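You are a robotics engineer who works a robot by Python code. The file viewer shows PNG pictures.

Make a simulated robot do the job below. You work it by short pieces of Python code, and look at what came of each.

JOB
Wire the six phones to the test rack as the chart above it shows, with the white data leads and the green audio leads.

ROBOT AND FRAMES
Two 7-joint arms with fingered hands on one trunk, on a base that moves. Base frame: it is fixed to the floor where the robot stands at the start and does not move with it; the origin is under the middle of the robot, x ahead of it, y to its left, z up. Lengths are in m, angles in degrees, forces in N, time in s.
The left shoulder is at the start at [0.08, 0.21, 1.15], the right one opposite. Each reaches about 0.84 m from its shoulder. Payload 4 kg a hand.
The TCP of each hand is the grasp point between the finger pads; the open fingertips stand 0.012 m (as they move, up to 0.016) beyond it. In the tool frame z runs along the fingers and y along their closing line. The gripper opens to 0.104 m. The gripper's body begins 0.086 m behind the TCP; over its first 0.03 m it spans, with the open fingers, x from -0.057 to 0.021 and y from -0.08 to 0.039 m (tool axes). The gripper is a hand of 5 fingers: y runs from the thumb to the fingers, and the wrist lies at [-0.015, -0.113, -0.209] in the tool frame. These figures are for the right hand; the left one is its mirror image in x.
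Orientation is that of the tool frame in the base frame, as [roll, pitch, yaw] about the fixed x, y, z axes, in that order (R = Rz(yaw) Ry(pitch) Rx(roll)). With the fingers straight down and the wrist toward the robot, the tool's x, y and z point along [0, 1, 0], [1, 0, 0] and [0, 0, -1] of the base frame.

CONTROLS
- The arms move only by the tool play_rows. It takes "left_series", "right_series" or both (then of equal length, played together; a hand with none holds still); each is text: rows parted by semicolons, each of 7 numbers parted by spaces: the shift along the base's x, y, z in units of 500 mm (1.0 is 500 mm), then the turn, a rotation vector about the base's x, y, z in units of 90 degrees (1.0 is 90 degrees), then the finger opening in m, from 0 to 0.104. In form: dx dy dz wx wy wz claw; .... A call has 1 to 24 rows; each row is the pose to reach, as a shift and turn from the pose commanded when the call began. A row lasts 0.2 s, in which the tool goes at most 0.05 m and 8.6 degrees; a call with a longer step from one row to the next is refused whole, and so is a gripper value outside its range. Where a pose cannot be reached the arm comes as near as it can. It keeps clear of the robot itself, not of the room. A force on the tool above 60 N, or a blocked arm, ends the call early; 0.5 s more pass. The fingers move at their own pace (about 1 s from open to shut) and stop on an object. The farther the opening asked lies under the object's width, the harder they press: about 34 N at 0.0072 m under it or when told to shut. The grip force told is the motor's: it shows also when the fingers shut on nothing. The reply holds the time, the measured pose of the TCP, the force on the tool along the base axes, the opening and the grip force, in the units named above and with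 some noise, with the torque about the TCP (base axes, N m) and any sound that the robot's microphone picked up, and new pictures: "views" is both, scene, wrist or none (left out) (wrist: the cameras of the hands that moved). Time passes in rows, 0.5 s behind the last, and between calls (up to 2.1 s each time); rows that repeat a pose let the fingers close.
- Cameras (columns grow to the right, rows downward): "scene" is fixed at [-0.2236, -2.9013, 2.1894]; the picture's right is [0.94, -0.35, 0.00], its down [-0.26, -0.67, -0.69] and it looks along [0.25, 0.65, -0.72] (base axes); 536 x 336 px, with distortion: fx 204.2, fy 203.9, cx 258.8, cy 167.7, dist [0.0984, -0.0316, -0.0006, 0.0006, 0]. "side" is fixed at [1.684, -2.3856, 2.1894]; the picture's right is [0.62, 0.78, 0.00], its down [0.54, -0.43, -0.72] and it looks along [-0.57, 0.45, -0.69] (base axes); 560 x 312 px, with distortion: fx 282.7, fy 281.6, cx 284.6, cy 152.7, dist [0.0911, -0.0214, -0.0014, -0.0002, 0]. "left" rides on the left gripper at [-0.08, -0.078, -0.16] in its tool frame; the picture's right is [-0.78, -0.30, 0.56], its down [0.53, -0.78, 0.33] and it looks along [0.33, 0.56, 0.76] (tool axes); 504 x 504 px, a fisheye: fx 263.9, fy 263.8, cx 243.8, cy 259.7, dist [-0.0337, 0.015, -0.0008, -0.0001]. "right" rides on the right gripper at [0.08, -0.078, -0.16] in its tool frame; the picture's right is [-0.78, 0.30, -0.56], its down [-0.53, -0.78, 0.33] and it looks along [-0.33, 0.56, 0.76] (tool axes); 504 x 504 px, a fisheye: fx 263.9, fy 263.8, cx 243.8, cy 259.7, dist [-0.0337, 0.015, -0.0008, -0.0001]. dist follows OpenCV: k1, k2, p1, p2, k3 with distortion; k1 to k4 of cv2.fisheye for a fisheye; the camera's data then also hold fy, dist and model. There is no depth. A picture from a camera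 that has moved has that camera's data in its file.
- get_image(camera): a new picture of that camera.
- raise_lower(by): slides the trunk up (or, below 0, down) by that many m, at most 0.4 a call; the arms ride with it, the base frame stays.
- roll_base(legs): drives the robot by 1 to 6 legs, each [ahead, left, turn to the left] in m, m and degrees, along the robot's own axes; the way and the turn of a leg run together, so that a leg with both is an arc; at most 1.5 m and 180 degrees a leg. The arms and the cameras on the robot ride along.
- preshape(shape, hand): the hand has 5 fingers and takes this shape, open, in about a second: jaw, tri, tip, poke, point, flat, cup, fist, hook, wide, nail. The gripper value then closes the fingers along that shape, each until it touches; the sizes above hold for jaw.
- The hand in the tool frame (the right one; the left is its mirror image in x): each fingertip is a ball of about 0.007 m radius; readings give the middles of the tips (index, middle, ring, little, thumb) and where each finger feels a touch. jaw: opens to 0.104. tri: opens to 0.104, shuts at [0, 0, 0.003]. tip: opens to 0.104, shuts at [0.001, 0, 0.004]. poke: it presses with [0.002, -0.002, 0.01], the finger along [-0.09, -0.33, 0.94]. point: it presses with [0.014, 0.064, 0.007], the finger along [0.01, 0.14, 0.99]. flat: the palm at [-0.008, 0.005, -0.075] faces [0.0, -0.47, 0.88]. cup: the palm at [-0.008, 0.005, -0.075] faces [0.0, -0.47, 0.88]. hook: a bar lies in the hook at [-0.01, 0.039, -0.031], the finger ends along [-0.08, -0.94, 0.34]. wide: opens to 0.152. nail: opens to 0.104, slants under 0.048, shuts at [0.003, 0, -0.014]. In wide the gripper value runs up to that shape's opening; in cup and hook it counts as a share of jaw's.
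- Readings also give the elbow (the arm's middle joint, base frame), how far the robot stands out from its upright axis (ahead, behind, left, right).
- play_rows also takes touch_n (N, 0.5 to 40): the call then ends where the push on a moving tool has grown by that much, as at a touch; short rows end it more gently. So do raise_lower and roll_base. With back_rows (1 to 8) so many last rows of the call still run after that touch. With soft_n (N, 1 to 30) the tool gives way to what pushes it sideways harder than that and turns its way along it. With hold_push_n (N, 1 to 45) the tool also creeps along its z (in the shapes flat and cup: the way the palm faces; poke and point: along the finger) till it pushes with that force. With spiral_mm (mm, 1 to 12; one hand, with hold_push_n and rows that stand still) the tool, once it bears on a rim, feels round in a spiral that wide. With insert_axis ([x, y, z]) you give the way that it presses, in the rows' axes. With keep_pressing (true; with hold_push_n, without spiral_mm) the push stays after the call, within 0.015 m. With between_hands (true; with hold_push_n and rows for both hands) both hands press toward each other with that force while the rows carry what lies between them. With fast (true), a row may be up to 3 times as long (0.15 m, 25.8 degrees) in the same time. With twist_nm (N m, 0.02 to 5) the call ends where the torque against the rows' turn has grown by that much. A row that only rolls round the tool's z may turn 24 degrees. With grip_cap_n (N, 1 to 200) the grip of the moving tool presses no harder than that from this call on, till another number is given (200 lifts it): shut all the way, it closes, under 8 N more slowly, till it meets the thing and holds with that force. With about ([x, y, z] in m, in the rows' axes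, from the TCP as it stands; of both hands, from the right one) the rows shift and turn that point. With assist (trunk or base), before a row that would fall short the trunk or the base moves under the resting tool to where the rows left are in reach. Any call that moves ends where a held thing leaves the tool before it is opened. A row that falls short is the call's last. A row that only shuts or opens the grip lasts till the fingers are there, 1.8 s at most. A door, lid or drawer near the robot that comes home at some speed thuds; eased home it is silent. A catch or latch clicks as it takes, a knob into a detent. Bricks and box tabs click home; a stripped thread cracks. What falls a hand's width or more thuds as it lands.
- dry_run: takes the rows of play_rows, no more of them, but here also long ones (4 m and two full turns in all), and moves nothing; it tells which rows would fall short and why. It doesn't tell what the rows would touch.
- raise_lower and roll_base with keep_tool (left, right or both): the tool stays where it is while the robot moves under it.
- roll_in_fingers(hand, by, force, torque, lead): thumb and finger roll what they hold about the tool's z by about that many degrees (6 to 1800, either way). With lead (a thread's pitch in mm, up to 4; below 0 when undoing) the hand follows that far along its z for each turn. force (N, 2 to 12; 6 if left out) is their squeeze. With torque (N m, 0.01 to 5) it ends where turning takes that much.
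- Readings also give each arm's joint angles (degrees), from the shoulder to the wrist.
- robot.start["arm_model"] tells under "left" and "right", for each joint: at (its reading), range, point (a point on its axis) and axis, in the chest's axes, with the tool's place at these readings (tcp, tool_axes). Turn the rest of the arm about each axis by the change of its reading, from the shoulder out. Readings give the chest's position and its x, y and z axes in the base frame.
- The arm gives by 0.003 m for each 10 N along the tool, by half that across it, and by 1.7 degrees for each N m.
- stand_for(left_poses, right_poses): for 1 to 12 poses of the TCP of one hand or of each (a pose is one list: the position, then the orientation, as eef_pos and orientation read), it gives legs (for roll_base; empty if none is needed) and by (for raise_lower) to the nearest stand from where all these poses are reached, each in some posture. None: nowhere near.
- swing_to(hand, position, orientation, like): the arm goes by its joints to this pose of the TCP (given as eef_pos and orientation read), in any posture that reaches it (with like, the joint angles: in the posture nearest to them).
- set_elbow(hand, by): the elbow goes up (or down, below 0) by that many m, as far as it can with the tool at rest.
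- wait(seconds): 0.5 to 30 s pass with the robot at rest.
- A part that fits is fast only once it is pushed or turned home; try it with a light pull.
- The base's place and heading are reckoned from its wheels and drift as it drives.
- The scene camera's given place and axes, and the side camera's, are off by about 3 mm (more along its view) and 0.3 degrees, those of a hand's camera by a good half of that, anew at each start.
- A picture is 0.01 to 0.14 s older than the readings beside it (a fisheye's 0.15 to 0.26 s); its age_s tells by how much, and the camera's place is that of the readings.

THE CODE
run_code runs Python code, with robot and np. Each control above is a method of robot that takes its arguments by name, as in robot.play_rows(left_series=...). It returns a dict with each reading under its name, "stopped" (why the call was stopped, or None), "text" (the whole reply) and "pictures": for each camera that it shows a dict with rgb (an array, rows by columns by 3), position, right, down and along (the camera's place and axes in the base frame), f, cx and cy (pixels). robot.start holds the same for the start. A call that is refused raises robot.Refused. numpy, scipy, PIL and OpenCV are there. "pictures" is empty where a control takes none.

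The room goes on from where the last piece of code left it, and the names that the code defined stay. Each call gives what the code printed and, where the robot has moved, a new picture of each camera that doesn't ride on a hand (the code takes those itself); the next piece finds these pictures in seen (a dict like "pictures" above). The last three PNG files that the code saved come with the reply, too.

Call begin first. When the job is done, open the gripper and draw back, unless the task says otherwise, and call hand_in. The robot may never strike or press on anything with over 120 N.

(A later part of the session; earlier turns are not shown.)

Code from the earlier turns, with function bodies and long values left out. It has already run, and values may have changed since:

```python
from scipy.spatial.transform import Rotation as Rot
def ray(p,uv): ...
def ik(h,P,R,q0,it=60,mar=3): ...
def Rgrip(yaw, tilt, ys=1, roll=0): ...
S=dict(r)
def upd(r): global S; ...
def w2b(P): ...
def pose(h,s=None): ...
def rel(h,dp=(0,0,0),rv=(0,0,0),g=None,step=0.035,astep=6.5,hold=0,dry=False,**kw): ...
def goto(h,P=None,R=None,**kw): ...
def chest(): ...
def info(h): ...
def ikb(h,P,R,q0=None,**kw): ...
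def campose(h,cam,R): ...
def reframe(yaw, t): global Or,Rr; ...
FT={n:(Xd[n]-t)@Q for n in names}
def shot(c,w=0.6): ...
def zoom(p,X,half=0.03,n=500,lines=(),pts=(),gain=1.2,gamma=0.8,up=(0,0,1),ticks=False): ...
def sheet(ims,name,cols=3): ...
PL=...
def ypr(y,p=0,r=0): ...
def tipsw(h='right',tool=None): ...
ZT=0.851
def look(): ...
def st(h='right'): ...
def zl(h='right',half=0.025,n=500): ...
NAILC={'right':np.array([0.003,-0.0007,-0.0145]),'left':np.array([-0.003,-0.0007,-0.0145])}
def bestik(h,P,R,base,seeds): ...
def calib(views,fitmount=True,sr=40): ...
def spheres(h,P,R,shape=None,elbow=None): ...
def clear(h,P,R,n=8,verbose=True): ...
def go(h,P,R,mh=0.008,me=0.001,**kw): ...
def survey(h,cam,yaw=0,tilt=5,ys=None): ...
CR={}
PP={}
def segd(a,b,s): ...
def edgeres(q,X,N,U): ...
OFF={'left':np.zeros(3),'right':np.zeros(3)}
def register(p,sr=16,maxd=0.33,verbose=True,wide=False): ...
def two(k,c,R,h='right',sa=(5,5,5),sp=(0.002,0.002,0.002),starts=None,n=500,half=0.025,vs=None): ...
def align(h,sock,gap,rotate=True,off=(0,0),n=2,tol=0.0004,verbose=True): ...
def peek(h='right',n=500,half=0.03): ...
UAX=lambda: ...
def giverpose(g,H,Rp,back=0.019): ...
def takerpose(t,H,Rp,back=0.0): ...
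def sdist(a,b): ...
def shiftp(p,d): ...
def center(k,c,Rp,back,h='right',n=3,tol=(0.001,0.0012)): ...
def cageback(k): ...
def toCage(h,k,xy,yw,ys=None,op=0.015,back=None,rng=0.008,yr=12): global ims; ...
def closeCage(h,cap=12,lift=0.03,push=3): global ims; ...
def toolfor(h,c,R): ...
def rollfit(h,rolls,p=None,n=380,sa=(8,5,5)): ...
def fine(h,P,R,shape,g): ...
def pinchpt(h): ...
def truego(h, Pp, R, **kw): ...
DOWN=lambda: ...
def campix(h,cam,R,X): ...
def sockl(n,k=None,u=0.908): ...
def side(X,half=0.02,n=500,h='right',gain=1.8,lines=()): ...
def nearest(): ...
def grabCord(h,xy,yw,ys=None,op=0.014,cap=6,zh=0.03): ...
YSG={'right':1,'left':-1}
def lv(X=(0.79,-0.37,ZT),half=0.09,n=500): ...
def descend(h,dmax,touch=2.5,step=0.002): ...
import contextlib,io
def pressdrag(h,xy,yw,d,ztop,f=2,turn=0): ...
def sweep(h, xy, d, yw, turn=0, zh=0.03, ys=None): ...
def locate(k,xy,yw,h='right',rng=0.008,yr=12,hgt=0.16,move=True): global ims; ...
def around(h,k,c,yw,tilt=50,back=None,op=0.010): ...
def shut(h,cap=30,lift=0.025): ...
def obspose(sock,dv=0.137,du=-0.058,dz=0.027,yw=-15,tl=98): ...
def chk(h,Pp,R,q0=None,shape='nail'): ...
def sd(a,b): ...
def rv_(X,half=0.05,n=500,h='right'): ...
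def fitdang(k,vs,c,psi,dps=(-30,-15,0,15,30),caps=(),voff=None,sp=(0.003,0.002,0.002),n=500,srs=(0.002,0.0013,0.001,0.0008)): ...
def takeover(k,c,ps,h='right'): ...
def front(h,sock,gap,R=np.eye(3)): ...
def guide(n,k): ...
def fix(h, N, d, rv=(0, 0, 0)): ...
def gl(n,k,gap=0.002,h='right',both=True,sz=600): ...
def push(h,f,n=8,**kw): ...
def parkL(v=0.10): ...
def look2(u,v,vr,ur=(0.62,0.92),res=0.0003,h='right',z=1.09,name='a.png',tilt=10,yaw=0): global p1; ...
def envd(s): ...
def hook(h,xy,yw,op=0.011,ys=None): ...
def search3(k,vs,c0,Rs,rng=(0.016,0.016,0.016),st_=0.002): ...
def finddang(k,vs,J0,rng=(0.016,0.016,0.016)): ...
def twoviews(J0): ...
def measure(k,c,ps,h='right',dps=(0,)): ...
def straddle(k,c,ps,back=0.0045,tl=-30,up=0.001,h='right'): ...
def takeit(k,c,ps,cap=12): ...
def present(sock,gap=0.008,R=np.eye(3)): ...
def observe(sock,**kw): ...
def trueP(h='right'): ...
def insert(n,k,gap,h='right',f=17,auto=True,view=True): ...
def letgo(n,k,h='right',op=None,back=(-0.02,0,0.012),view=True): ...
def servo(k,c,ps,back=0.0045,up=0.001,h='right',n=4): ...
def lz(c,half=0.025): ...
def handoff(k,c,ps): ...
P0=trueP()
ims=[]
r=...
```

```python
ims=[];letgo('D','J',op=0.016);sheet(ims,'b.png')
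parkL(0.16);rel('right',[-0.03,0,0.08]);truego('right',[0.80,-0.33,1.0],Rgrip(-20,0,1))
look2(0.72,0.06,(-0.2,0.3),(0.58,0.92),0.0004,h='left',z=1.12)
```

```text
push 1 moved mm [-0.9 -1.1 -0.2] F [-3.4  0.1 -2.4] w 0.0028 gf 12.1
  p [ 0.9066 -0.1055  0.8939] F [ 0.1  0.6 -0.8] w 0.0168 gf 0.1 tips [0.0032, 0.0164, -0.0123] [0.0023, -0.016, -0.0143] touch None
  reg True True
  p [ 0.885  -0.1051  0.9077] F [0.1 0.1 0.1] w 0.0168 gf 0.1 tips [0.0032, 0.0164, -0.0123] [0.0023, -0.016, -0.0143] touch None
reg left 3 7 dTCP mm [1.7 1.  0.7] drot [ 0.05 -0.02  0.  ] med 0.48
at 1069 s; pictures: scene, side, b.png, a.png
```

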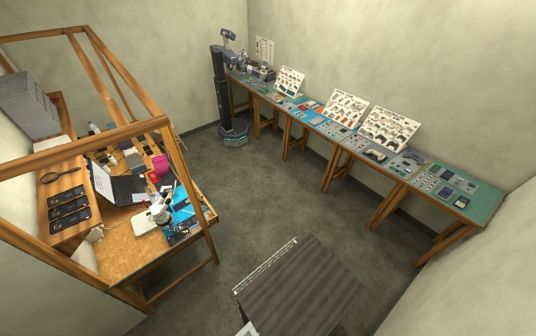

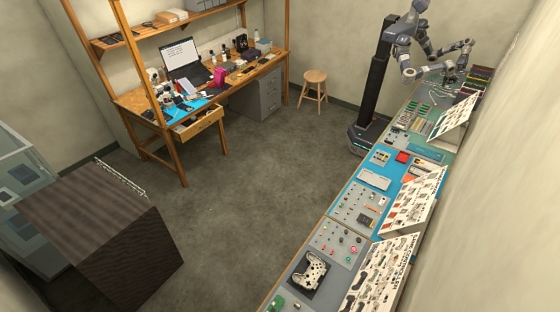

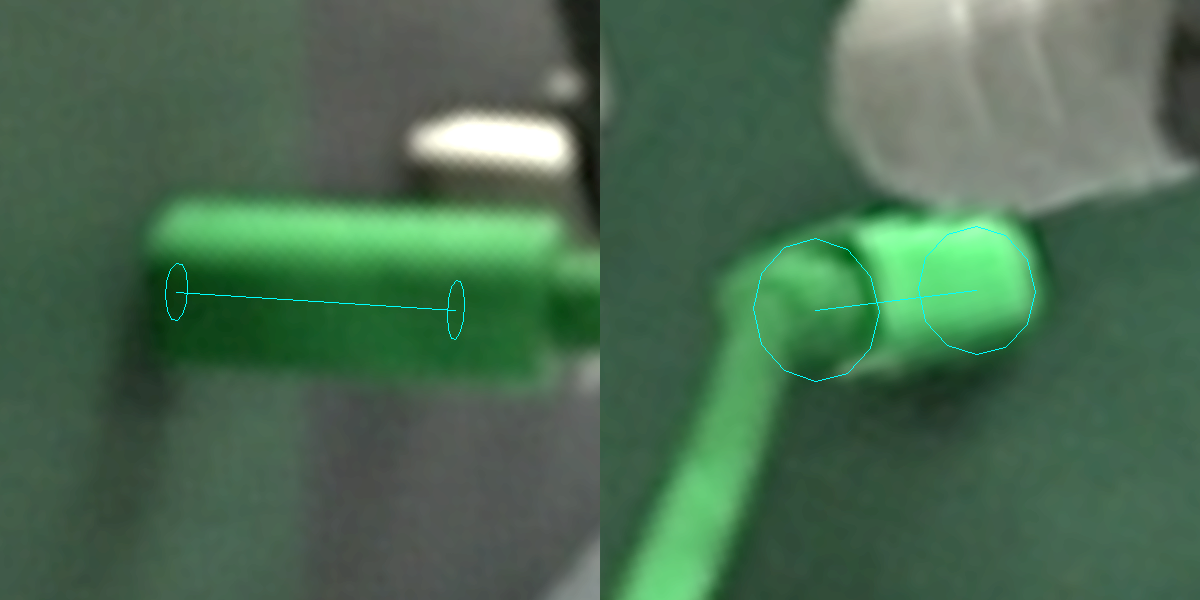

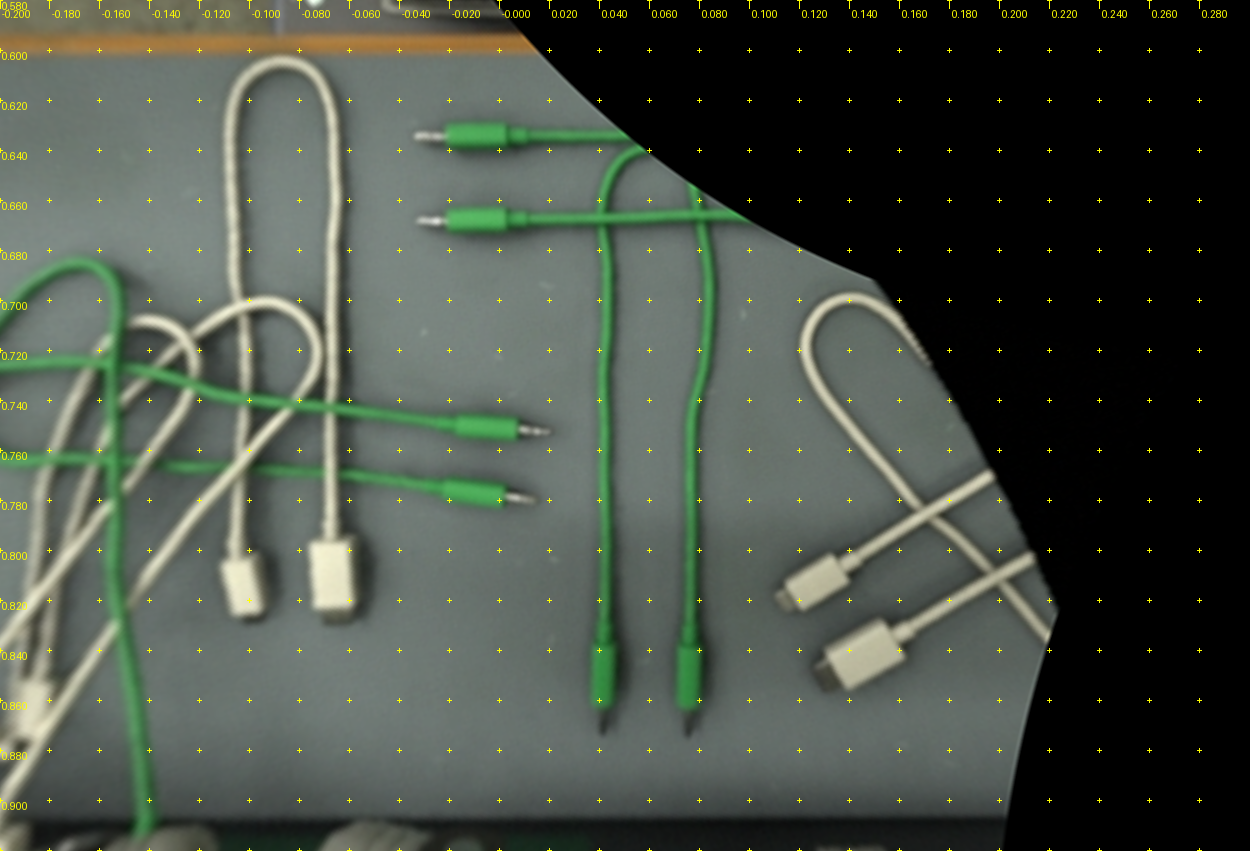

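```python
print(chest()[0],np.degrees(np.arctan2(chest()[1][1,0],chest()[1][0,0])),S['stands out'])
def PP_(h,Pp,R): return (h,np.array(Pp)-R@NAILC[h],R)
T_={'ins1':PP_('right',FT['1']+[-0.018,0,0],Rgrip(0,60,1)),'take1':PP_('right',[0.79,0.14,0.91],Rgrip(-20,-30,1)),'take2':PP_('right',[0.79,0.14,0.91],Rgrip(-60,-30,1)),
'insC':PP_('right',FT['C']+[-0.018,0,0],Rgrip(0,60,1,-22)),'red':PP_('right',FT['redC']+[-0.018,0,0],Rgrip(0,60,1)),
'obs3':('left',)+obspose('3',dv=0.125,du=-0.05,yw=-5),'obsC':('left',)+obspose('C',dv=0.16,du=-0.055,dz=0.05,tl=92),
'hkW2':PP_('left',[0.80,0.21,0.858],Rgrip(-58,0,1)),'hkW2B':PP_('left',[0.80,0.21,0.858],Rgrip(-58,0,-1)),'gvW2':PP_('left',[0.77,0.18,0.915],Rgrip(-60,30,1)),'hkW1':PP_('left',[0.79,0.215,0.858],Rgrip(45,0,-1)),
'hkW3':PP_('left',[0.75,-0.066,0.858],Rgrip(0,0,-1)),'gv':PP_('left',[0.76,0.10,0.905],Rgrip(-30,45,-1)),'hkG2':PP_('left',[0.666,0.06,0.858],Rgrip(-88,0,1)),'hkG3':PP_('left',[0.745,-0.06,0.858],Rgrip(84,0,-1))}
SE={'right':[[57.8,46.4,-96.2,97.5,45,-25,-66],[31.5,38,-86,94,10,-33,-40],[22,44,-62,79,72,-65,0]],'left':[[-7.5,25.6,-11.7,78,86.5,-32,-170],[55.7,17.6,-60,105,66,-85,-115],[5,4,-8,116,22,-79,18],[34,43,-63,81,73,-87,-67]]}
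for b in [(0.335,-0.20,1.2,0),(0.335,-0.08,1.2,0),(0.335,-0.02,1.2,0),(0.335,-0.10,1.2,12),(0.335,-0.06,1.28,0)]:
    o={}
    for n,(h,P,R) in T_.items():
        r=bestik(h,P,R,b,SE[h]) if h=='right' else None
        if h=='left':
            best=None
            for s_ in SE[h]:
                Q=ypr(b[3]);q,e,m,pts=ik(h,(P-np.array(b[:3]))@Q,Q.T@R,s_,it=45);pts=pts@Q.T+b[:3]
                if e<0.002 and (best is None or m>best[0]): best=(m,q,pts)
            r=best
        o[n]=None if r is None else (int(r[0]),round(float(r[2][3:,1].max()),2))
    print(b,o)
```

```text
[ 0.3359 -0.2008  1.2074] -1.210181254645453 [0.539, 0.27, 0.427, 0.524]
(0.335, -0.2, 1.2, 0) {'ins1': None, 'take1': None, 'take2': (44, 0.03), 'insC': (61, -0.1), 'red': None, 'obs3': None, 'obsC': (8, 0.14), 'hkW2': (36, 0.19), 'hkW2B': (4, 0.25), 'gvW2': (30, 0.22), 'hkW1': (30, 0.31), 'hkW3': (34, 0.2), 'gv': (21, 0.26), 'hkG2': (16, 0.08), 'hkG3': (28, -0.03)}
(0.335, -0.08, 1.2, 0) {'ins1': (46, 0.13), 'take1': (40, 0.04), 'take2': (61, 0.03), 'insC': (55, -0.1), 'red': (55, 0.12), 'obs3': None, 'obsC': (13, 0.2), 'hkW2': (32, 0.19), 'hkW2B': (10, 0.33), 'gvW2': (25, 0.22), 'hkW1': (31, 0.31), 'hkW3': (40, 0.26), 'gv': (28, 0.3), 'hkG2': (15, 0.08), 'hkG3': (32, 0.11)}
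(0.335, -0.02, 1.2, 0) {'ins1': (61, 0.13), 'take1': (45, 0.04), 'take2': (57, 0.03), 'insC': (50, -0.1), 'red': (69, 0.12), 'obs3': None, 'obsC': (17, 0.25), 'hkW2': (28, 0.19), 'hkW2B': (12, 0.37), 'gvW2': (22, 0.22), 'hkW1': (33, 0.33), 'hkW3': (43, 0.28), 'gv': (35, 0.34), 'hkG2': (20, 0.08), 'hkG3': (29, 0.12)}
(0.335, -0.1, 1.2, 12) {'ins1': (55, 0.13), 'take1': (49, 0.04), 'take2': (57, 0.03), 'insC': (47, -0.1), 'red': (64, 0.12), 'obs3': None, 'obsC': (7, 0.15), 'hkW2': (35, 0.19), 'hkW2B': (5, 0.27), 'gvW2': (33, 0.22), 'hkW1': (39, 0.31), 'hkW3': (41, 0.25), 'gv': (34, 0.31), 'hkG2': (22, 0.08), 'hkG3': (34, 0.07)}
(0.335, -0.06, 1.28, 0) {'ins1': (37, 0.13), 'take1': (32, 0.04), 'take2': (66, 0.03), 'insC': (63, -0.1), 'red': (51, 0.12), 'obs3': None, 'obsC': None, 'hkW2': (47, 0.19), 'hkW2B': (14, 0.31), 'gvW2': (34, 0.22), 'hkW1': (37, 0.31), 'hkW3': (46, 0.25), 'gv': (26, 0.27), 'hkG2': (29, 0.08), 'hkG3': (45, 0.16)}
at 1069 s; pictures: none, as the robot has not moved
```

```python
go('left',np.array([0.86,-0.08,1.12]),Rgrip(20,55,-1));info('left');info('right');print(S['stands out'])
def drive(du,dv,turn=0):
    c,C=chest();d=C.T@np.array([du,dv,0]);r=upd(robot.roll_base(legs=[[float(d[0]),float(d[1]),float(turn)]]));print(chest()[0],S['stands out'])
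def refit(cams):
    vs=[shot('right')]
    for cam in cams: vs.append(survey('right',cam,0,25))
    x,yw,t=calib(vs[1:],fitmount=False);reframe(yaw=yw,t=t);OFF['right']=np.array([0.0,-0.0008,0.0003]);OFF['left']=np.zeros(3)
if w2b(S['left_elbow'])[1]<0.14: drive(0,0.12)
```

```text
left p [ 0.8602 -0.0807  1.1195] z [ 0.768  0.276 -0.578] y [ 0.338 -0.941  0.   ] q [32.4, 52.1, -45.6, 122.0, 32.2, -87.5, -43.5] elb [0.6  0.14 1.01] F [0.2 0.2 0.8] w 0.0212 gf 0.0
right p [ 0.8027 -0.3293  0.9837] z [ 0.006 -0.    -1.   ] y [0.339 0.941 0.002] q [51.2, 79.0, -82.7, 96.9, 97.1, -65.4, -29.9] elb [ 0.57 -0.66  1.15] F [0.3 0.2 0.2] w 0.0168 gf 0.0
[0.539, 0.27, 0.413, 0.524]
at 1072 s; pictures: scene, side
```

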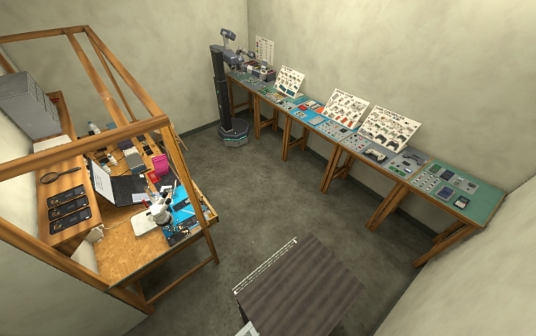

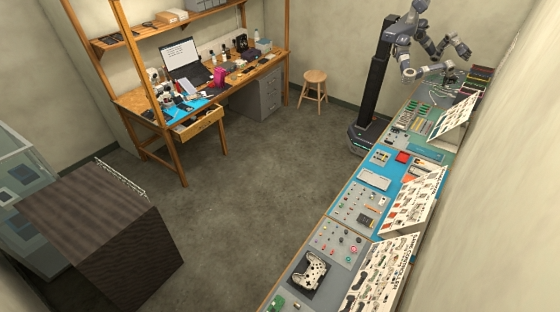

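```python
upd(robot.set_elbow(hand='left',by=-0.07));info('left');print(S['stands out'])
if S['stands out'][2]<0.385:
    drive(0,0.12)
    refit([(0.72,-0.27,1.08),(0.72,-0.20,1.10)]);print(chest()[0])
    register(shot('right'));register(shot('left'))
```

```text
left p [ 0.8582 -0.0824  1.1192] z [ 0.768  0.274 -0.579] y [ 0.337 -0.941  0.001] q [6.0, 40.6, -14.7, 122.0, 19.2, -97.1, -63.4] elb [0.6  0.03 0.97] F [ 0.2  0.  -0.1] w 0.0212 gf 0.0
[0.539, 0.27, 0.286, 0.525]
[ 0.336  -0.0762  1.2074] [0.54, 0.27, 0.288, 0.523]
views 2 obs [6, 9] mount [ 0. -0. -0. -0.  0. -0.] yaw 0.15 shift [-0.0004  0.0032 -0.0006] med 0.0340081262014138
[ 0.3359 -0.0806  1.2094]
reg right 11 18 dTCP mm [-0.6 -0.1  0.1] drot [-0.12 -0.01 -0.02] med 0.18
reg left 4 0 dTCP mm [-1.   1.9 -0.7] drot [-0.03  0.03  0.04] med 0.22
at 1080 s; pictures: scene, side
```

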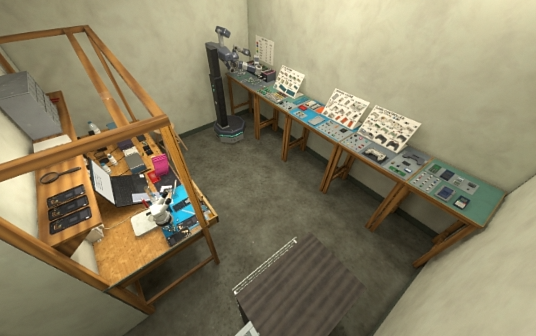

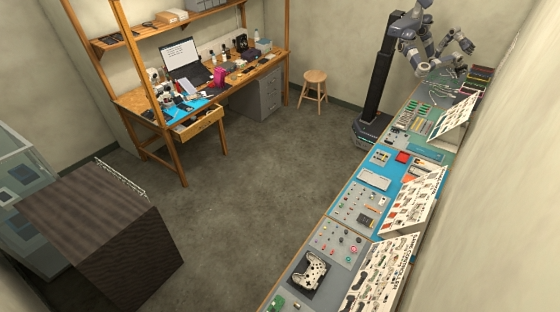

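```python
_go0=go
def go(h,P,R,mh=0.008,me=0.001,**kw):
    if h!='left': return _go0(h,P,R,mh,me,**kw)
    P0,R0=pose(h);rv=Rot.from_matrix(R@R0.T).as_rotvec();n=max(1,int(np.ceil(max(np.linalg.norm(np.array(P)-P0)/0.10,np.degrees(np.linalg.norm(rv))/35))))
    m=clear(h,P,R,verbose=False)
    if m['hand']<mh or min(v for k,v in m.items() if k not in('hand','wall'))<me: print(m);raise RuntimeError('too close')
    if envd(spheres(h,P,R))['wall']<0.004: raise RuntimeError('wall')
    for i in range(1,n+1):
        if w2b(S['left_elbow'])[1]>0.225: upd(robot.set_elbow(hand='left',by=-0.04));print('  elbow ->',w2b(S['left_elbow']).round(2))
        Pi=P0+(np.array(P)-P0)*i/n;Ri=Rot.from_rotvec(rv*i/n).as_matrix()@R0;k2=dict(kw)
        if i<n: k2.pop('hold',None)
        d=goto(h,Pi,Ri,dry=True,g=kw.get('g'))['text'].split('\n')[0]
        if 'every' not in d: print('NOT REACHED',d);raise RuntimeError(d)
        r=goto(h,Pi,Ri,**k2)
        if r['stopped']: break
    return r
look2(0.73,0.19,(0.02,0.34),(0.62,0.92),0.0003,h='left',z=1.09,tilt=10,yaw=50);info('left');print(S['stands out'])
```

```text
reg left 8 15 dTCP mm [-1.6  0.5 -0.4] drot [-0.03  0.01  0.06] med 0.37
left p [0.8577 0.2191 0.9469] z [ 0.108  0.141 -0.984] y [ 0.765 -0.644 -0.009] q [22.5, 33.9, 3.0, 96.4, 27.3, -102.6, -54.7] elb [0.56 0.18 0.95] F [-0.1 -0.3  0.2] w 0.0212 gf 0.1
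[0.565, 0.27, 0.416, 0.475]
at 1085 s; pictures: scene, side, a.png
```

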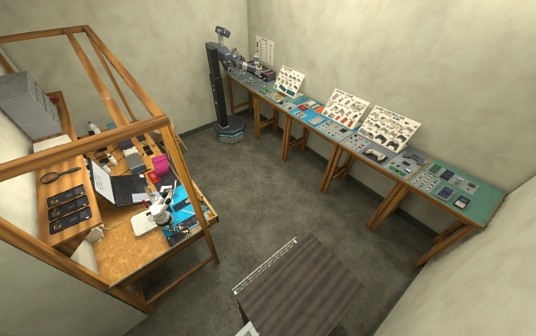

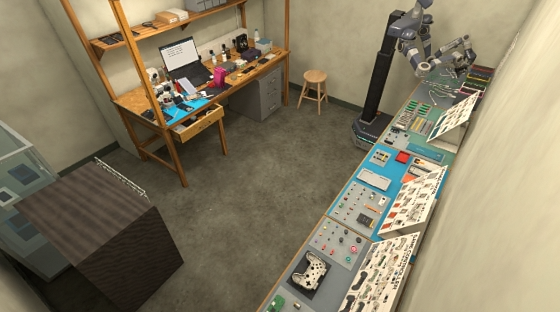

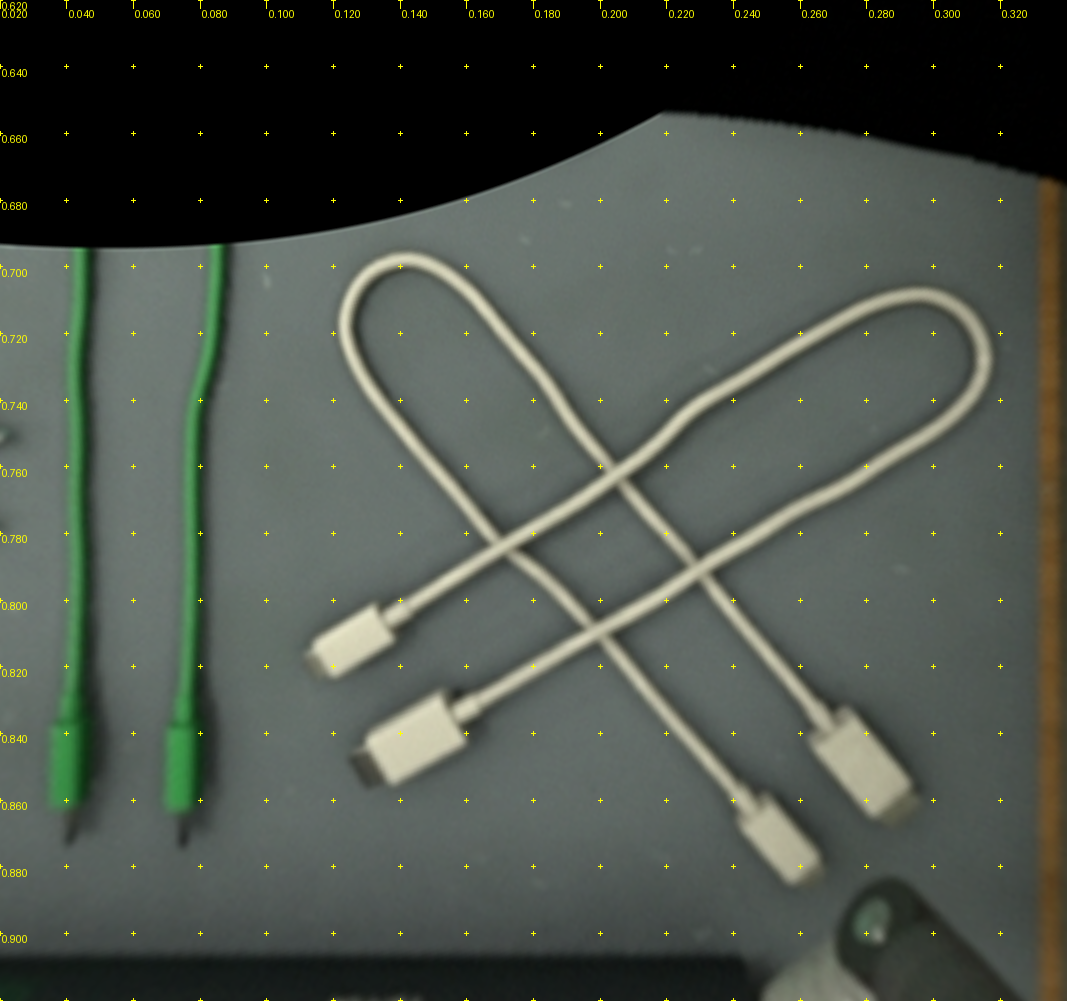

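```python
def hook(h,xy,yw,op=0.011,ys=None,raised=0.0,lift=0.025):
    R=Rgrip(yw,0,ys or YSG[h])
    if S[h+'_shape']!='nail': upd(robot.preshape(shape='nail',hand=h))
    truego(h,[xy[0],xy[1],ZT+0.0073+0.04],R,g=op);truego(h,[xy[0],xy[1],ZT+0.0073+0.012+raised],R,hold=1)
    for i in range(2):
        p=register(shot(h,0.5),verbose=False);e=np.r_[xy,0]-tipsw(h,p['tool']).mean(0);e[2]=0;ey=e@ypr(yw)[:,1];print('  hook err mm',(e*1e3).round(1),p['ok'])
        if abs(ey)<0.0015: break
        rel(h,e*0.8,hold=1)
    with contextlib.redirect_stdout(io.StringIO()):
        rel(h,[0,0,-0.005-raised],step=0.003);rel(h,[0,0,-0.012],step=0.002,touch_n=3)
    rel(h,hold=2,hold_push_n=3);st(h);zl(h,0.04)
    if raised:
        rel(h,[0,0,raised+0.001],hold=1);rel(h,g=0,hold=4,grip_cap_n=6)
    else: rel(h,g=0,hold=4,hold_push_n=3,grip_cap_n=6)
    st(h);rel(h,[0,0,lift],step=0.007);zl(h,0.04)
ims=[]
truego('left',[0.80,0.20,0.97],Rgrip(90,0,-1),g=0.011);truego('left',[0.80,0.21,0.95],Rgrip(-59,0,1));info('left')
hook('left',(0.800,0.214),-59,ys=1,raised=0.002);info('left');zl('left',0.09)
sheet(ims,'a.png')
```

```text
left p [0.8001 0.212  0.9356] z [ 0.003 -0.004 -1.   ] y [ 0.856  0.517 -0.   ] q [7.2, 19.1, 2.6, 116.0, -14.2, -99.7, 15.9] elb [0.5  0.14 0.92] F [-0.4  0.2  0.8] w 0.0122 gf 0.1
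  hook err mm [-0.9  2.2  0. ] True
  p [0.7982 0.2159 0.8433] F [ 0.3 -0.5  2.4] w 0.0122 gf 0.1 tips [-0.0031, 0.0125, -0.0142] [-0.0026, -0.0145, -0.0146] touch [[-0.0064, 0.0137, -0.0069], None, None, None, [0.0002, -0.0091, -0.0077]]
  p [0.7975 0.2158 0.8454] F [-0.1 -0.1  0.4] w 0.0 gf 6.9 tips [-0.0051, 0.0045, -0.0132] [-0.0035, -0.0079, -0.0147] touch None
left p [0.7974 0.2158 0.8705] z [ 0.004  0.003 -1.   ] y [0.858 0.514 0.005] q [7.3, 8.7, 3.1, 112.1, -13.6, -85.5, 18.8] elb [0.44 0.13 0.91] F [0.  0.1 0. ] w 0.0 gf 5.6
at 1100 s; pictures: scene, side, a.png
```

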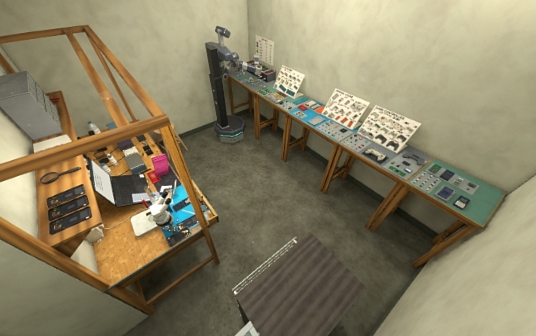

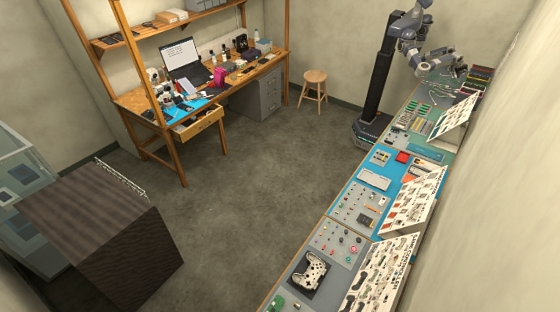

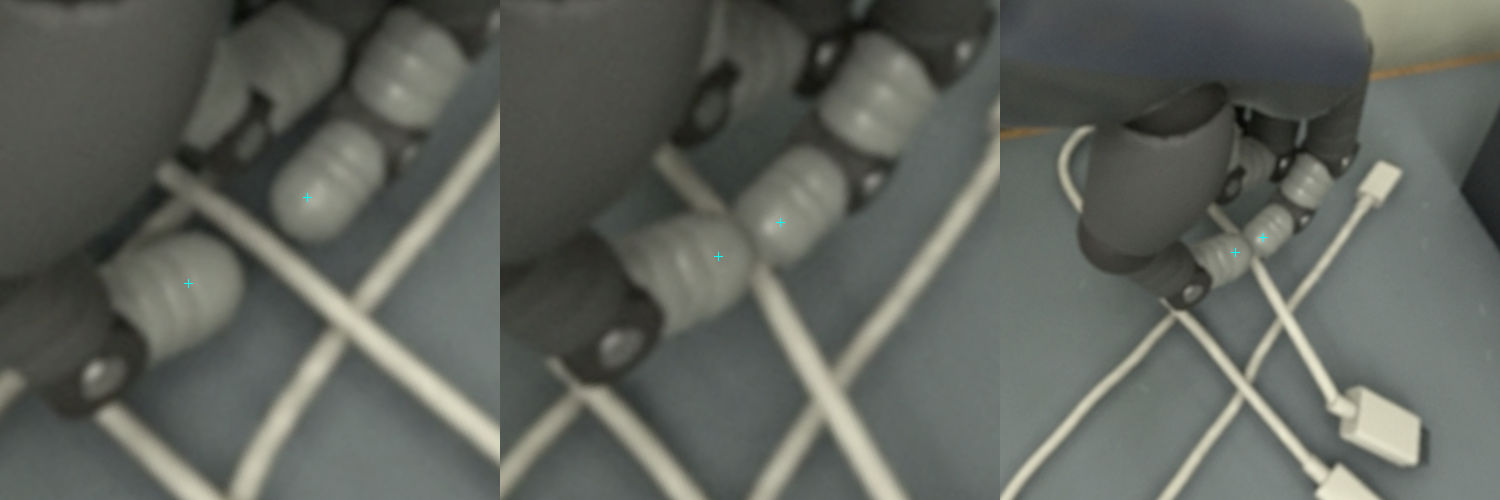

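```python
def views3(J0,left=True,k='A'):
    J0=np.array(J0);truego('right',J0+[0.03,-0.11,-0.005],Rgrip(0,40,1),g=0.03,hold=1);a=register(shot('right'),verbose=False)
    truego('right',J0+[0.003,-0.075,-0.005],Rgrip(-30,-5,1),hold=1);b=register(shot('right'),verbose=False);vs=[b,a]
    if left: vs.append(register(shot('left'),verbose=False))
    print('  reg',[v['ok'] for v in vs]);return vs
ims=[];E=np.array([0.765,0.195,0.915])
truego('left',E,Rgrip(-60,25,1),step=0.008,astep=4,hold=2);info('left');J0=E+[0.028,-0.048,0.012]
truego('right',[0.80,0.0,1.0],Rgrip(-10,20,1),g=0.03)
vs=views3(J0);c,ps=finddang('A',vs,J0,rng=(0.016,0.016,0.02));ims+=[zoom(v,c,0.05,500,gain=1.3) for v in vs];Z=ims[-3:];sheet(ims,'a.png',3)
```

```text
left p [0.768  0.192  0.8995] z [ 0.211 -0.366 -0.906] y [ 0.864  0.503 -0.002] q [15.2, -1.1, 11.8, 122.7, 17.2, -81.0, 16.9] elb [0.39 0.12 0.91] F [ 0.2  0.1 -0.3] w 0.0 gf 6.1
  reg [True, True, True]
  search [(88.1, -15), (84.7, -30), (76.1, -45), (73.8, 0)]
  dang [0.7757 0.1339 0.8888] psi -15.6 axis [-0.005  0.005 -1.   ] inl 171 / 222
at 1109 s; pictures: scene, side, a.png
```

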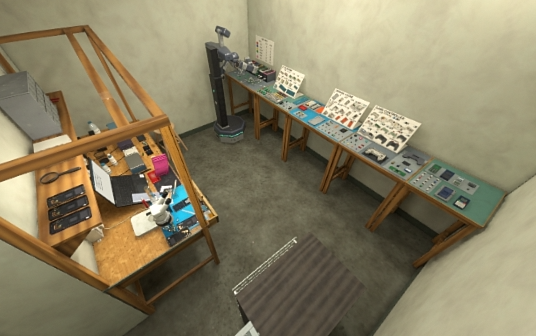

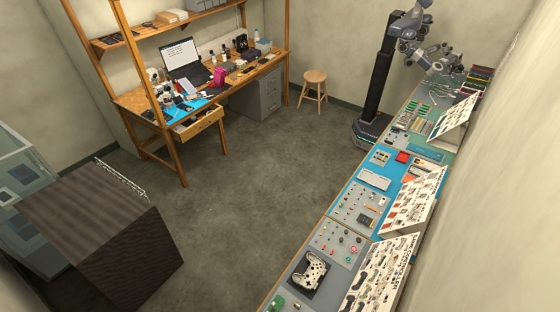

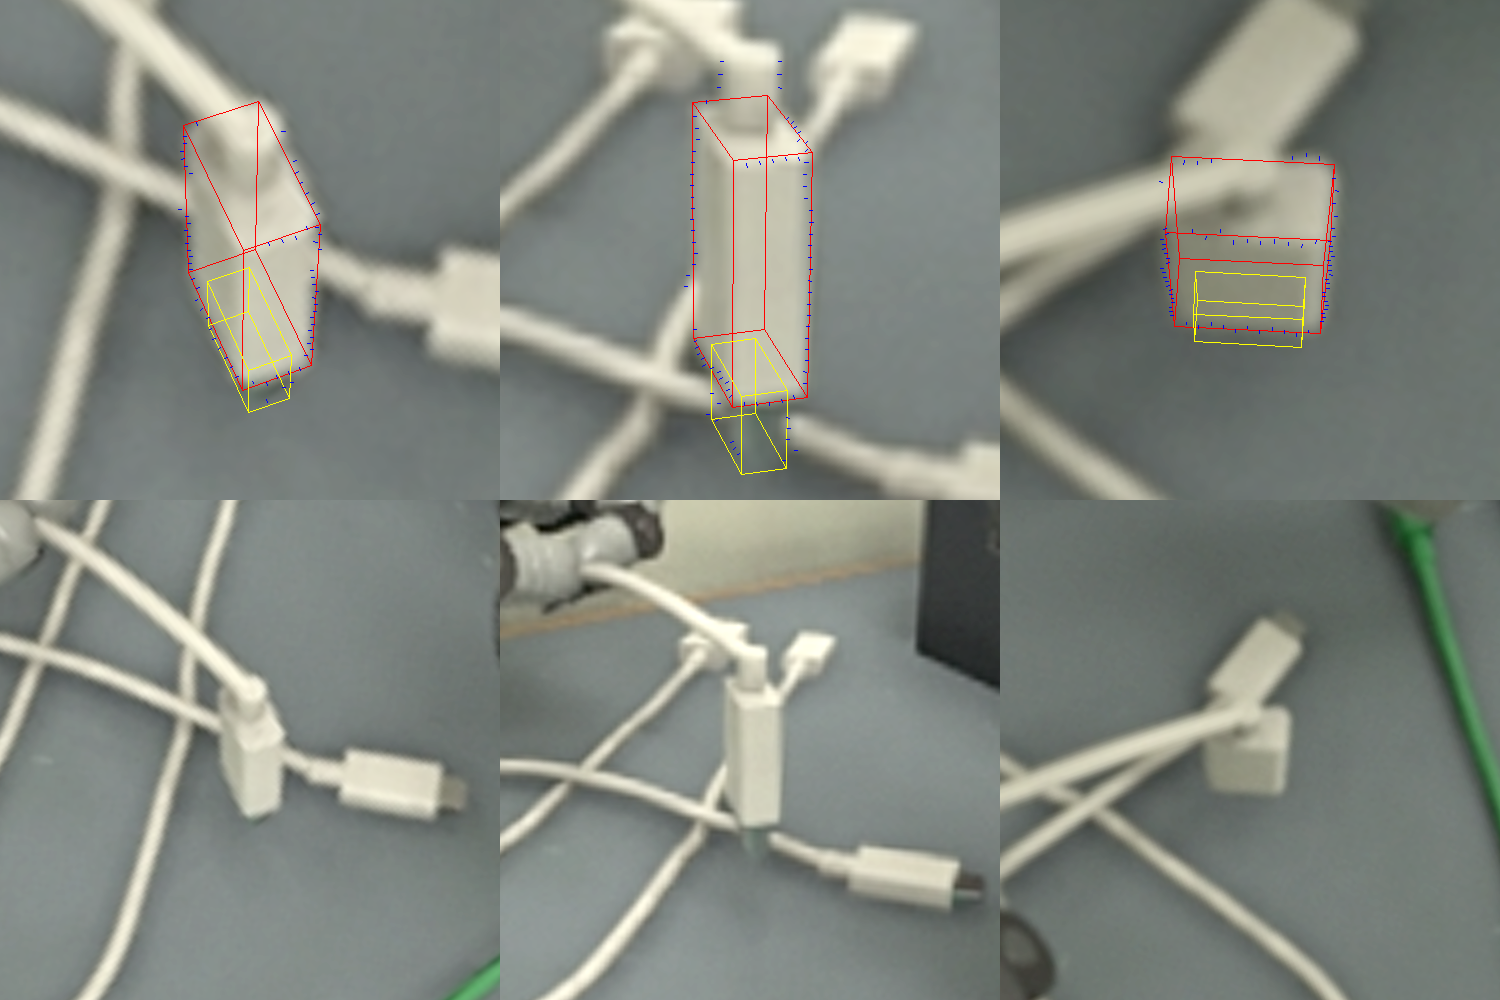

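```python
def straddle(k,c,ps,back=0.0045,tl=-30,up=0.001,h='right',via=(0.012,0.04)):
    Rt=Rgrip(ps,tl,1);Pp=c+[0,0,back];fw=ypr(ps)[:,0];sd_=ypr(ps)[:,1];W=PL[k]['W']
    truego(h,Pp+fw*via[0]-sd_*0.05+[0,0,via[1]+0.005],Rt,g=W+0.014)
    truego(h,Pp+fw*via[0]+[0,0,via[1]],Rt,mh=0.003)
    truego(h,Pp+fw*(up+0.002),Rt,step=0.008,hold=2,mh=0.0)
    rel(h,g=W+0.006,hold=1);return servo(k,c,ps,back,up,h)
ims=[];c,ps=straddle('A',c,ps,via=(0.022,0.02));q=shot('left');ims.append(zoom(q,c,0.035,500,gain=1.4));sheet(ims,'a.png')
```

```text
clear right {'rack': 0.01}
  clear right {'rack': 0.013, 'hand': 0.017}
  tips in plug frame mm (along,side,up) [[-1.5, 17.7, 3.8], [-3.3, -19.2, 4.6]] shift 0.4 psi -18.1 True
   off [-2.   1.2 -3.6]
  tips in plug frame mm (along,side,up) [[-2.7, 18.4, 1.2], [-4.5, -18.5, 2.0]] shift -0.3 psi -18.8 True
   off [-0.8  0.5 -1. ]
  tips in plug frame mm (along,side,up) [[-3.2, 16.4, 0.2], [-5.0, -20.5, 1.0]] shift 0.2 psi -18.5 True
   off [-0.3  2.5 -0. ]
  tips in plug frame mm (along,side,up) [[-3.5, 20.6, -0.6], [-5.3, -16.3, 0.2]] shift -0.2 psi -18.7 True
   off [-0.  -1.7  0.8]
at 1119 s; pictures: scene, side, a.png
```

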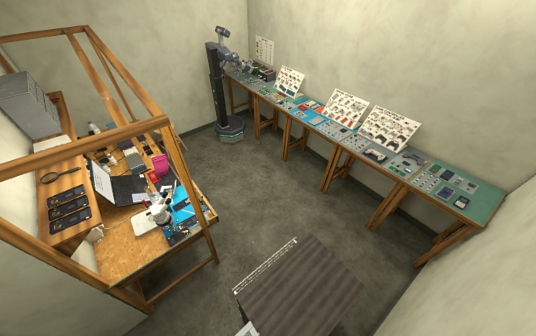

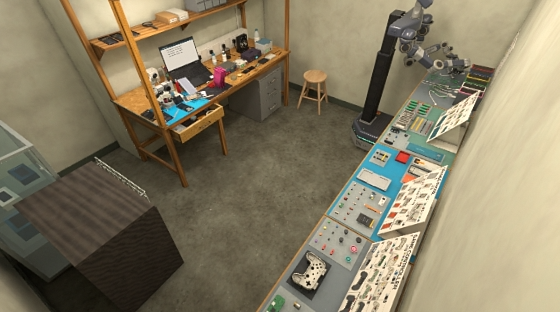

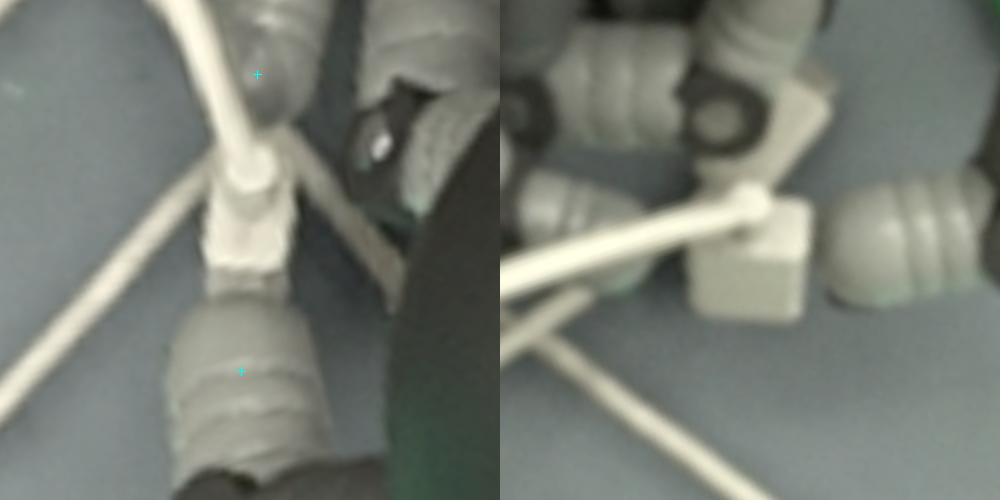

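```python
ims=[]
rel('right',g=0,hold=3,grip_cap_n=5);st();rel('right',hold=2,grip_cap_n=12);st();zl();takeover('A',c,ps)
rel('left',g=0.022,hold=1);P,R=pose('left');rel('left',-R[:,2]*0.03,step=0.01);go('left',pose('left')[0]+[0,0.02,0.07],R,mh=0.003);st();info('left');nearest()
P,Rt=front('right','1',0.008);q,e,m,pts=ikb('right',P,Rt);so=spheres('right',P,Rt,elbow=pts[3]);print(q,m)
seeds=SE['left']+[S['left_joint angles']]
def obssearch(tg,so,az=(55,100),el=(5,45),dist=(0.10,0.2),N=6000,seed=0,nout=8,cost=lambda a,e,D:D+0.001*e,mh=0.015):
    h='left';rg=np.random.default_rng(seed);C=[];p0=dict(PP[h],position=np.zeros(3),right=np.eye(3)[0],down=np.eye(3)[1],along=np.eye(3)[2]);sh=chest()[0]+[0.08,0.21,0]
    for i in range(N):
        a,e,D=rg.uniform(*az),rg.uniform(*el),rg.uniform(*dist);d=np.array([-np.cos(np.radians(a))*np.cos(np.radians(e)),np.sin(np.radians(a))*np.cos(np.radians(e)),np.sin(np.radians(e))]);cam=tg+D*d
        if cam[1]>0.315: continue
        an,rr=rg.uniform(-180,180),rg.uniform(60,215);uv=np.array([rr*np.cos(np.radians(an)),rr*np.sin(np.radians(an))])+[244,260]
        rc=CR[h]@ray(p0,uv);R=Rot.from_rotvec(d*rg.uniform(-np.pi,np.pi)).as_matrix()@Rot.align_vectors([-d],[rc])[0].as_matrix();P=campose(h,cam,R)
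        w=P+R@[0.015,-0.141,-0.188]
        if np.linalg.norm(w-sh)>0.59 or (R@[0,.6,.8])@(w-sh)/np.linalg.norm(w-sh)<-0.1: continue
        s=spheres(h,P,R);ev=envd(s);ev['table']-=0.02
        if min(ev.values())<0.01: continue
        dh=sd(s,so)
        if dh<mh or segd(cam-d*0.04,tg,s[:-5])<0.012: continue
        C.append((cost(a,e,D),P,R,cam,a,e,D,dh,uv))
    C.sort(key=lambda a:a[0]);out=[];print(len(C),'candidates')
    for sc_,P,R,cam,a,e,D,dh,uv in C[:120]:
        best=None
        for s_ in seeds[::2]:
            q,er,m,pts=ikb(h,P,R,s_,it=40)
            if er<0.002 and m>8:
                s=spheres(h,P,R,elbow=pts[3])
                if min(envd(s).values())>0.008 and sd(s,so)>mh and (best is None or m>best[0]): best=(m,q)
        if best: out.append((P,R,cam,best[1]));print('az %.0f el %.0f D %.3f dh %.3f'%(a,e,D,dh),'cam',cam.round(3),'uv',uv.round(),'z',R[:,2].round(2),'y',R[:,1].round(2),'q',best[1].round(),'m',round(best[0]))
        if len(out)>=nout: break
    return out
OB=obssearch(FT['1']+[-0.01,0,0],so)
sheet(ims,'a.png')
```

```text
p [0.7727 0.1368 0.8804] F [-0.1 -0.  -0.2] w 0.0117 gf 5.1 tips [0.003, 0.0123, -0.0144] [0.003, -0.0139, -0.0148] touch [[0.0024, 0.0061, -0.0118], None, None, None, [0.0006, -0.0089, -0.0129]]
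  p [0.7726 0.1368 0.8804] F [-0.2 -0.1 -0. ] w 0.0104 gf 11.6 tips [0.0021, 0.0117, -0.0128] [0.003, -0.0139, -0.0148] touch [[0.001, 0.0067, -0.0099], None, None, None, [0.0017, -0.0092, -0.0097]]
  in tool [  1.4  -1.1 -10.2]
  p [0.7727 0.1369 0.8803] F [-0.1  1.1 -0.9] w 0.01 gf 11.8 tips [0.0021, 0.0117, -0.0128] [0.0013, -0.0146, -0.015] touch [[-0.0001, 0.0069, -0.0109], None, None, None, [0.0, -0.0095, -0.0101]]
left p [0.7621 0.2215 0.9976] z [ 0.209 -0.369 -0.906] y [ 0.868  0.497 -0.002] q [20.8, 19.8, 15.5, 127.4, 19.4, -108.1, 15.2] elb [0.5  0.15 0.92] F [ 0.3 -0.4 -0.3] w 0.0226 gf 0.0
0.07897116363696163 0 92 [0.771 0.23  1.011 0.009] 61 [0.822 0.153 0.961 0.018]
[-26.7899  59.1297 -75.5119  49.9062  -5.1658 -34.8359   1.1343] 47.90616482872525
0 candidates
at 1127 s; pictures: scene, side, a.png
```

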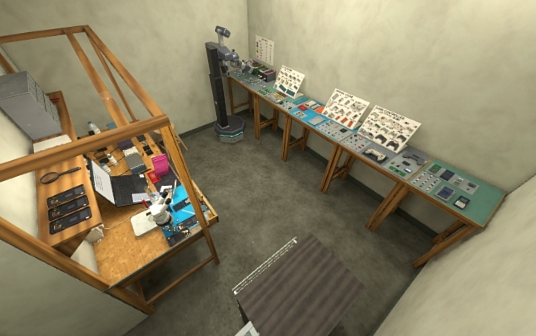

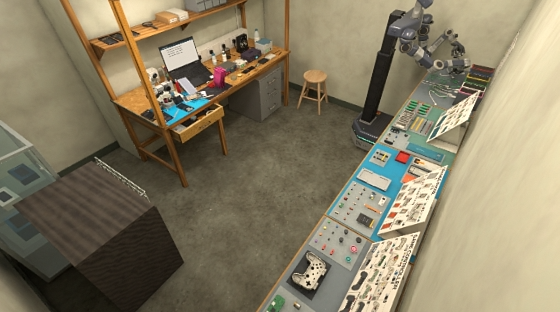

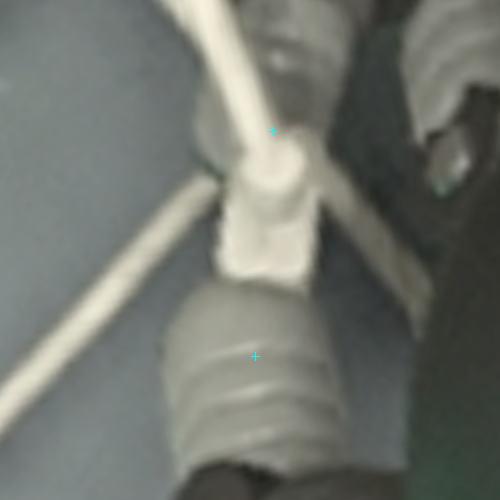

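```python
P,Rt=front('right','3',0.008);q,e,m,pts=ikb('right',P,Rt);so=spheres('right',P,Rt,elbow=pts[3])
OB=obssearch(FT['3']+[-0.01,0,0],so,N=12000,az=(50,90),el=(0,40))
P,Rt=front('right','1',0.008);q,e,m,pts=ikb('right',P,Rt);so1=spheres('right',P,Rt,elbow=pts[3])
OB1=obssearch(FT['1']+[-0.008,0,0],so1,N=12000,az=(30,90),el=(30,85),dist=(0.1,0.22),mh=0.012)
```

```text
29 candidates
az 60 el 16 D 0.106 dh 0.021 cam [0.847 0.202 0.927] uv [366. 130.] z [ 0.97 -0.23 -0.09] y [-0.22 -0.96  0.16] q [  24.   30.   -7.   72.   89.  -66. -157.] m 15
az 61 el 28 D 0.113 dh 0.028 cam [0.849 0.201 0.95 ] uv [402. 132.] z [ 0.93 -0.36 -0.04] y [-0.36 -0.93 -0.02] q [  25.   31.  -11.   76.   88.  -72. -161.] m 11
az 57 el 25 D 0.119 dh 0.029 cam [0.838 0.204 0.947] uv [403. 150.] z [ 0.94 -0.21 -0.27] y [-0.14 -0.95  0.27] q [  26.   33.   -9.   71.   85.  -65. -141.] m 31
az 71 el 40 D 0.104 dh 0.026 cam [0.871 0.189 0.964] uv [435. 200.] z [ 0.7  -0.64 -0.32] y [-0.68 -0.73 -0.01] q [  25.   45.  -22.   62.   90.  -88. -154.] m 18
az 56 el 25 D 0.126 dh 0.031 cam [0.834 0.207 0.951] uv [363. 149.] z [ 0.95 -0.19 -0.24] y [-0.19 -0.98  0.02] q [  29.   32.  -17.   77.   78.  -65. -145.] m 27
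az 69 el 25 D 0.127 dh 0.021 cam [0.856 0.221 0.951] uv [362. 168.] z [ 0.86 -0.49 -0.18] y [-0.51 -0.85 -0.11] q [  31.   37.  -20.   70.   87.  -80. -161.] m 11
az 71 el 29 D 0.130 dh 0.052 cam [0.861 0.221 0.961] uv [414. 165.] z [ 0.82 -0.47 -0.33] y [-0.4  -0.88  0.26] q [  26.   44.  -12.   58.   90.  -81. -144.] m 28
az 56 el 40 D 0.125 dh 0.024 cam [0.844 0.194 0.978] uv [427. 202.] z [ 0.83 -0.4  -0.38] y [-0.41 -0.91  0.05] q [  27.   40.  -21.   71.   81.  -77. -139.] m 33
42 candidates
az 41 el 41 D 0.145 dh 0.018 cam [0.817 0.276 0.993] uv [350.  84.] z [ 0.89  0.34 -0.31] y [ 0.3  -0.94 -0.18] q [  39.   36.  -23.   83.   50.  -55. -121.] m 51
az 37 el 34 D 0.177 dh 0.040 cam [0.783 0.291 0.998] uv [340. 104.] z [ 0.98  0.2  -0.07] y [ 0.17 -0.93 -0.32] q [  45.   28.  -24.   95.   60.  -59. -143.] m 29
az 49 el 60 D 0.154 dh 0.034 cam [0.849 0.262 1.031] uv [457. 237.] z [ 0.71 -0.33 -0.62] y [-0.45 -0.89 -0.03] q [  35.   54.  -31.   62.   82.  -88. -131.] m 27
az 61 el 61 D 0.159 dh 0.048 cam [0.863 0.271 1.037] uv [416. 142.] z [ 0.82 -0.12 -0.55] y [-0.28 -0.93 -0.22] q [  34.   54.  -29.   64.   70.  -80. -132.] m 35
az 31 el 56 D 0.175 dh 0.038 cam [0.817 0.254 1.043] uv [411. 210.] z [ 0.81  0.02 -0.59] y [-0.15 -0.96 -0.23] q [  37.   47.  -29.   77.   61.  -80. -119.] m 35
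az 48 el 52 D 0.183 dh 0.047 cam [0.824 0.288 1.041] uv [349.  85.] z [ 0.97 -0.22 -0.05] y [-0.2  -0.76 -0.62] q [  50.   40.  -39.   92.   71.  -71. -161.] m 11
az 50 el 53 D 0.187 dh 0.059 cam [0.829 0.29  1.047] uv [248.  68.] z [ 0.95  0.27 -0.14] y [ 0.09 -0.69 -0.72] q [  41.   43.  -36.   87.   37.  -64. -136.] m 36
az 35 el 53 D 0.192 dh 0.054 cam [0.805 0.27  1.051] uv [348. 108.] z [ 0.85  0.35 -0.38] y [ 0.18 -0.89 -0.42] q [  40.   44.  -30.   87.   41.  -71. -114.] m 44
at 1127 s; pictures: none, as the robot has not moved
```

```python
ims=[]
rel('right',[0,-0.02,0.02],step=0.01);present('3',0.010)
P,R,cam,q=OB[6];print(P)
go('left',np.array([0.86,0.17,1.06]),Rgrip(60,35,-1));info('left')
go('left',np.array([0.93,0.12,1.06]),Rgrip(10,60,-1));info('left')
go('left',P+[0,0.0,0.03],R);go('left',P,R,hold=1);info('left');print(S['stands out'])
gl('3','A',0.010);sheet(ims,'a.png')
```

```text
p [0.8849 0.1152 0.8939] F [-0.9 -0.6  0. ] w 0.01 gf 12.2 tips [0.0021, 0.0117, -0.0128] [0.0013, -0.0146, -0.015] touch [[-0.0004, 0.0068, -0.0093], None, None, None, [-0.0004, -0.0093, -0.0093]]
[0.9935 0.0838 1.0018]
left p [0.8589 0.1706 1.061 ] z [ 0.291  0.499 -0.816] y [ 0.863 -0.505 -0.001] q [16.9, 40.5, -17.5, 115.3, 3.4, -105.2, -36.8] elb [0.59 0.18 0.97] F [-0.4 -0.4  1.1] w 0.0226 gf 0.0
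left p [0.9315 0.1189 1.0599] z [ 0.857  0.153 -0.492] y [ 0.176 -0.984 -0.001] q [28.2, 32.5, -17.8, 106.6, 44.1, -75.8, -93.3] elb [0.54 0.2  0.95] F [0.7 0.2 0. ] w 0.0226 gf 0.0
left p [0.9924 0.0817 1.0016] z [ 0.819 -0.467 -0.334] y [-0.399 -0.881  0.254] q [25.5, 42.8, -10.4, 60.1, 88.7, -81.9, -142.7] elb [0.59 0.21 0.98] F [ 1.1 -0.4 -0.7] w 0.0226 gf 0.1
[0.67, 0.27, 0.427, 0.279]
  reg True True
  p [0.8852 0.1151 0.894 ] F [-0.2 -0.3 -0.1] w 0.01 gf 11.9 tips [0.0021, 0.0117, -0.0128] [0.0013, -0.0146, -0.015] touch [[0.0003, 0.0074, -0.0088], None, None, None, [0.0002, -0.0095, -0.0103]]
at 1145 s; pictures: scene, side, a.png
```

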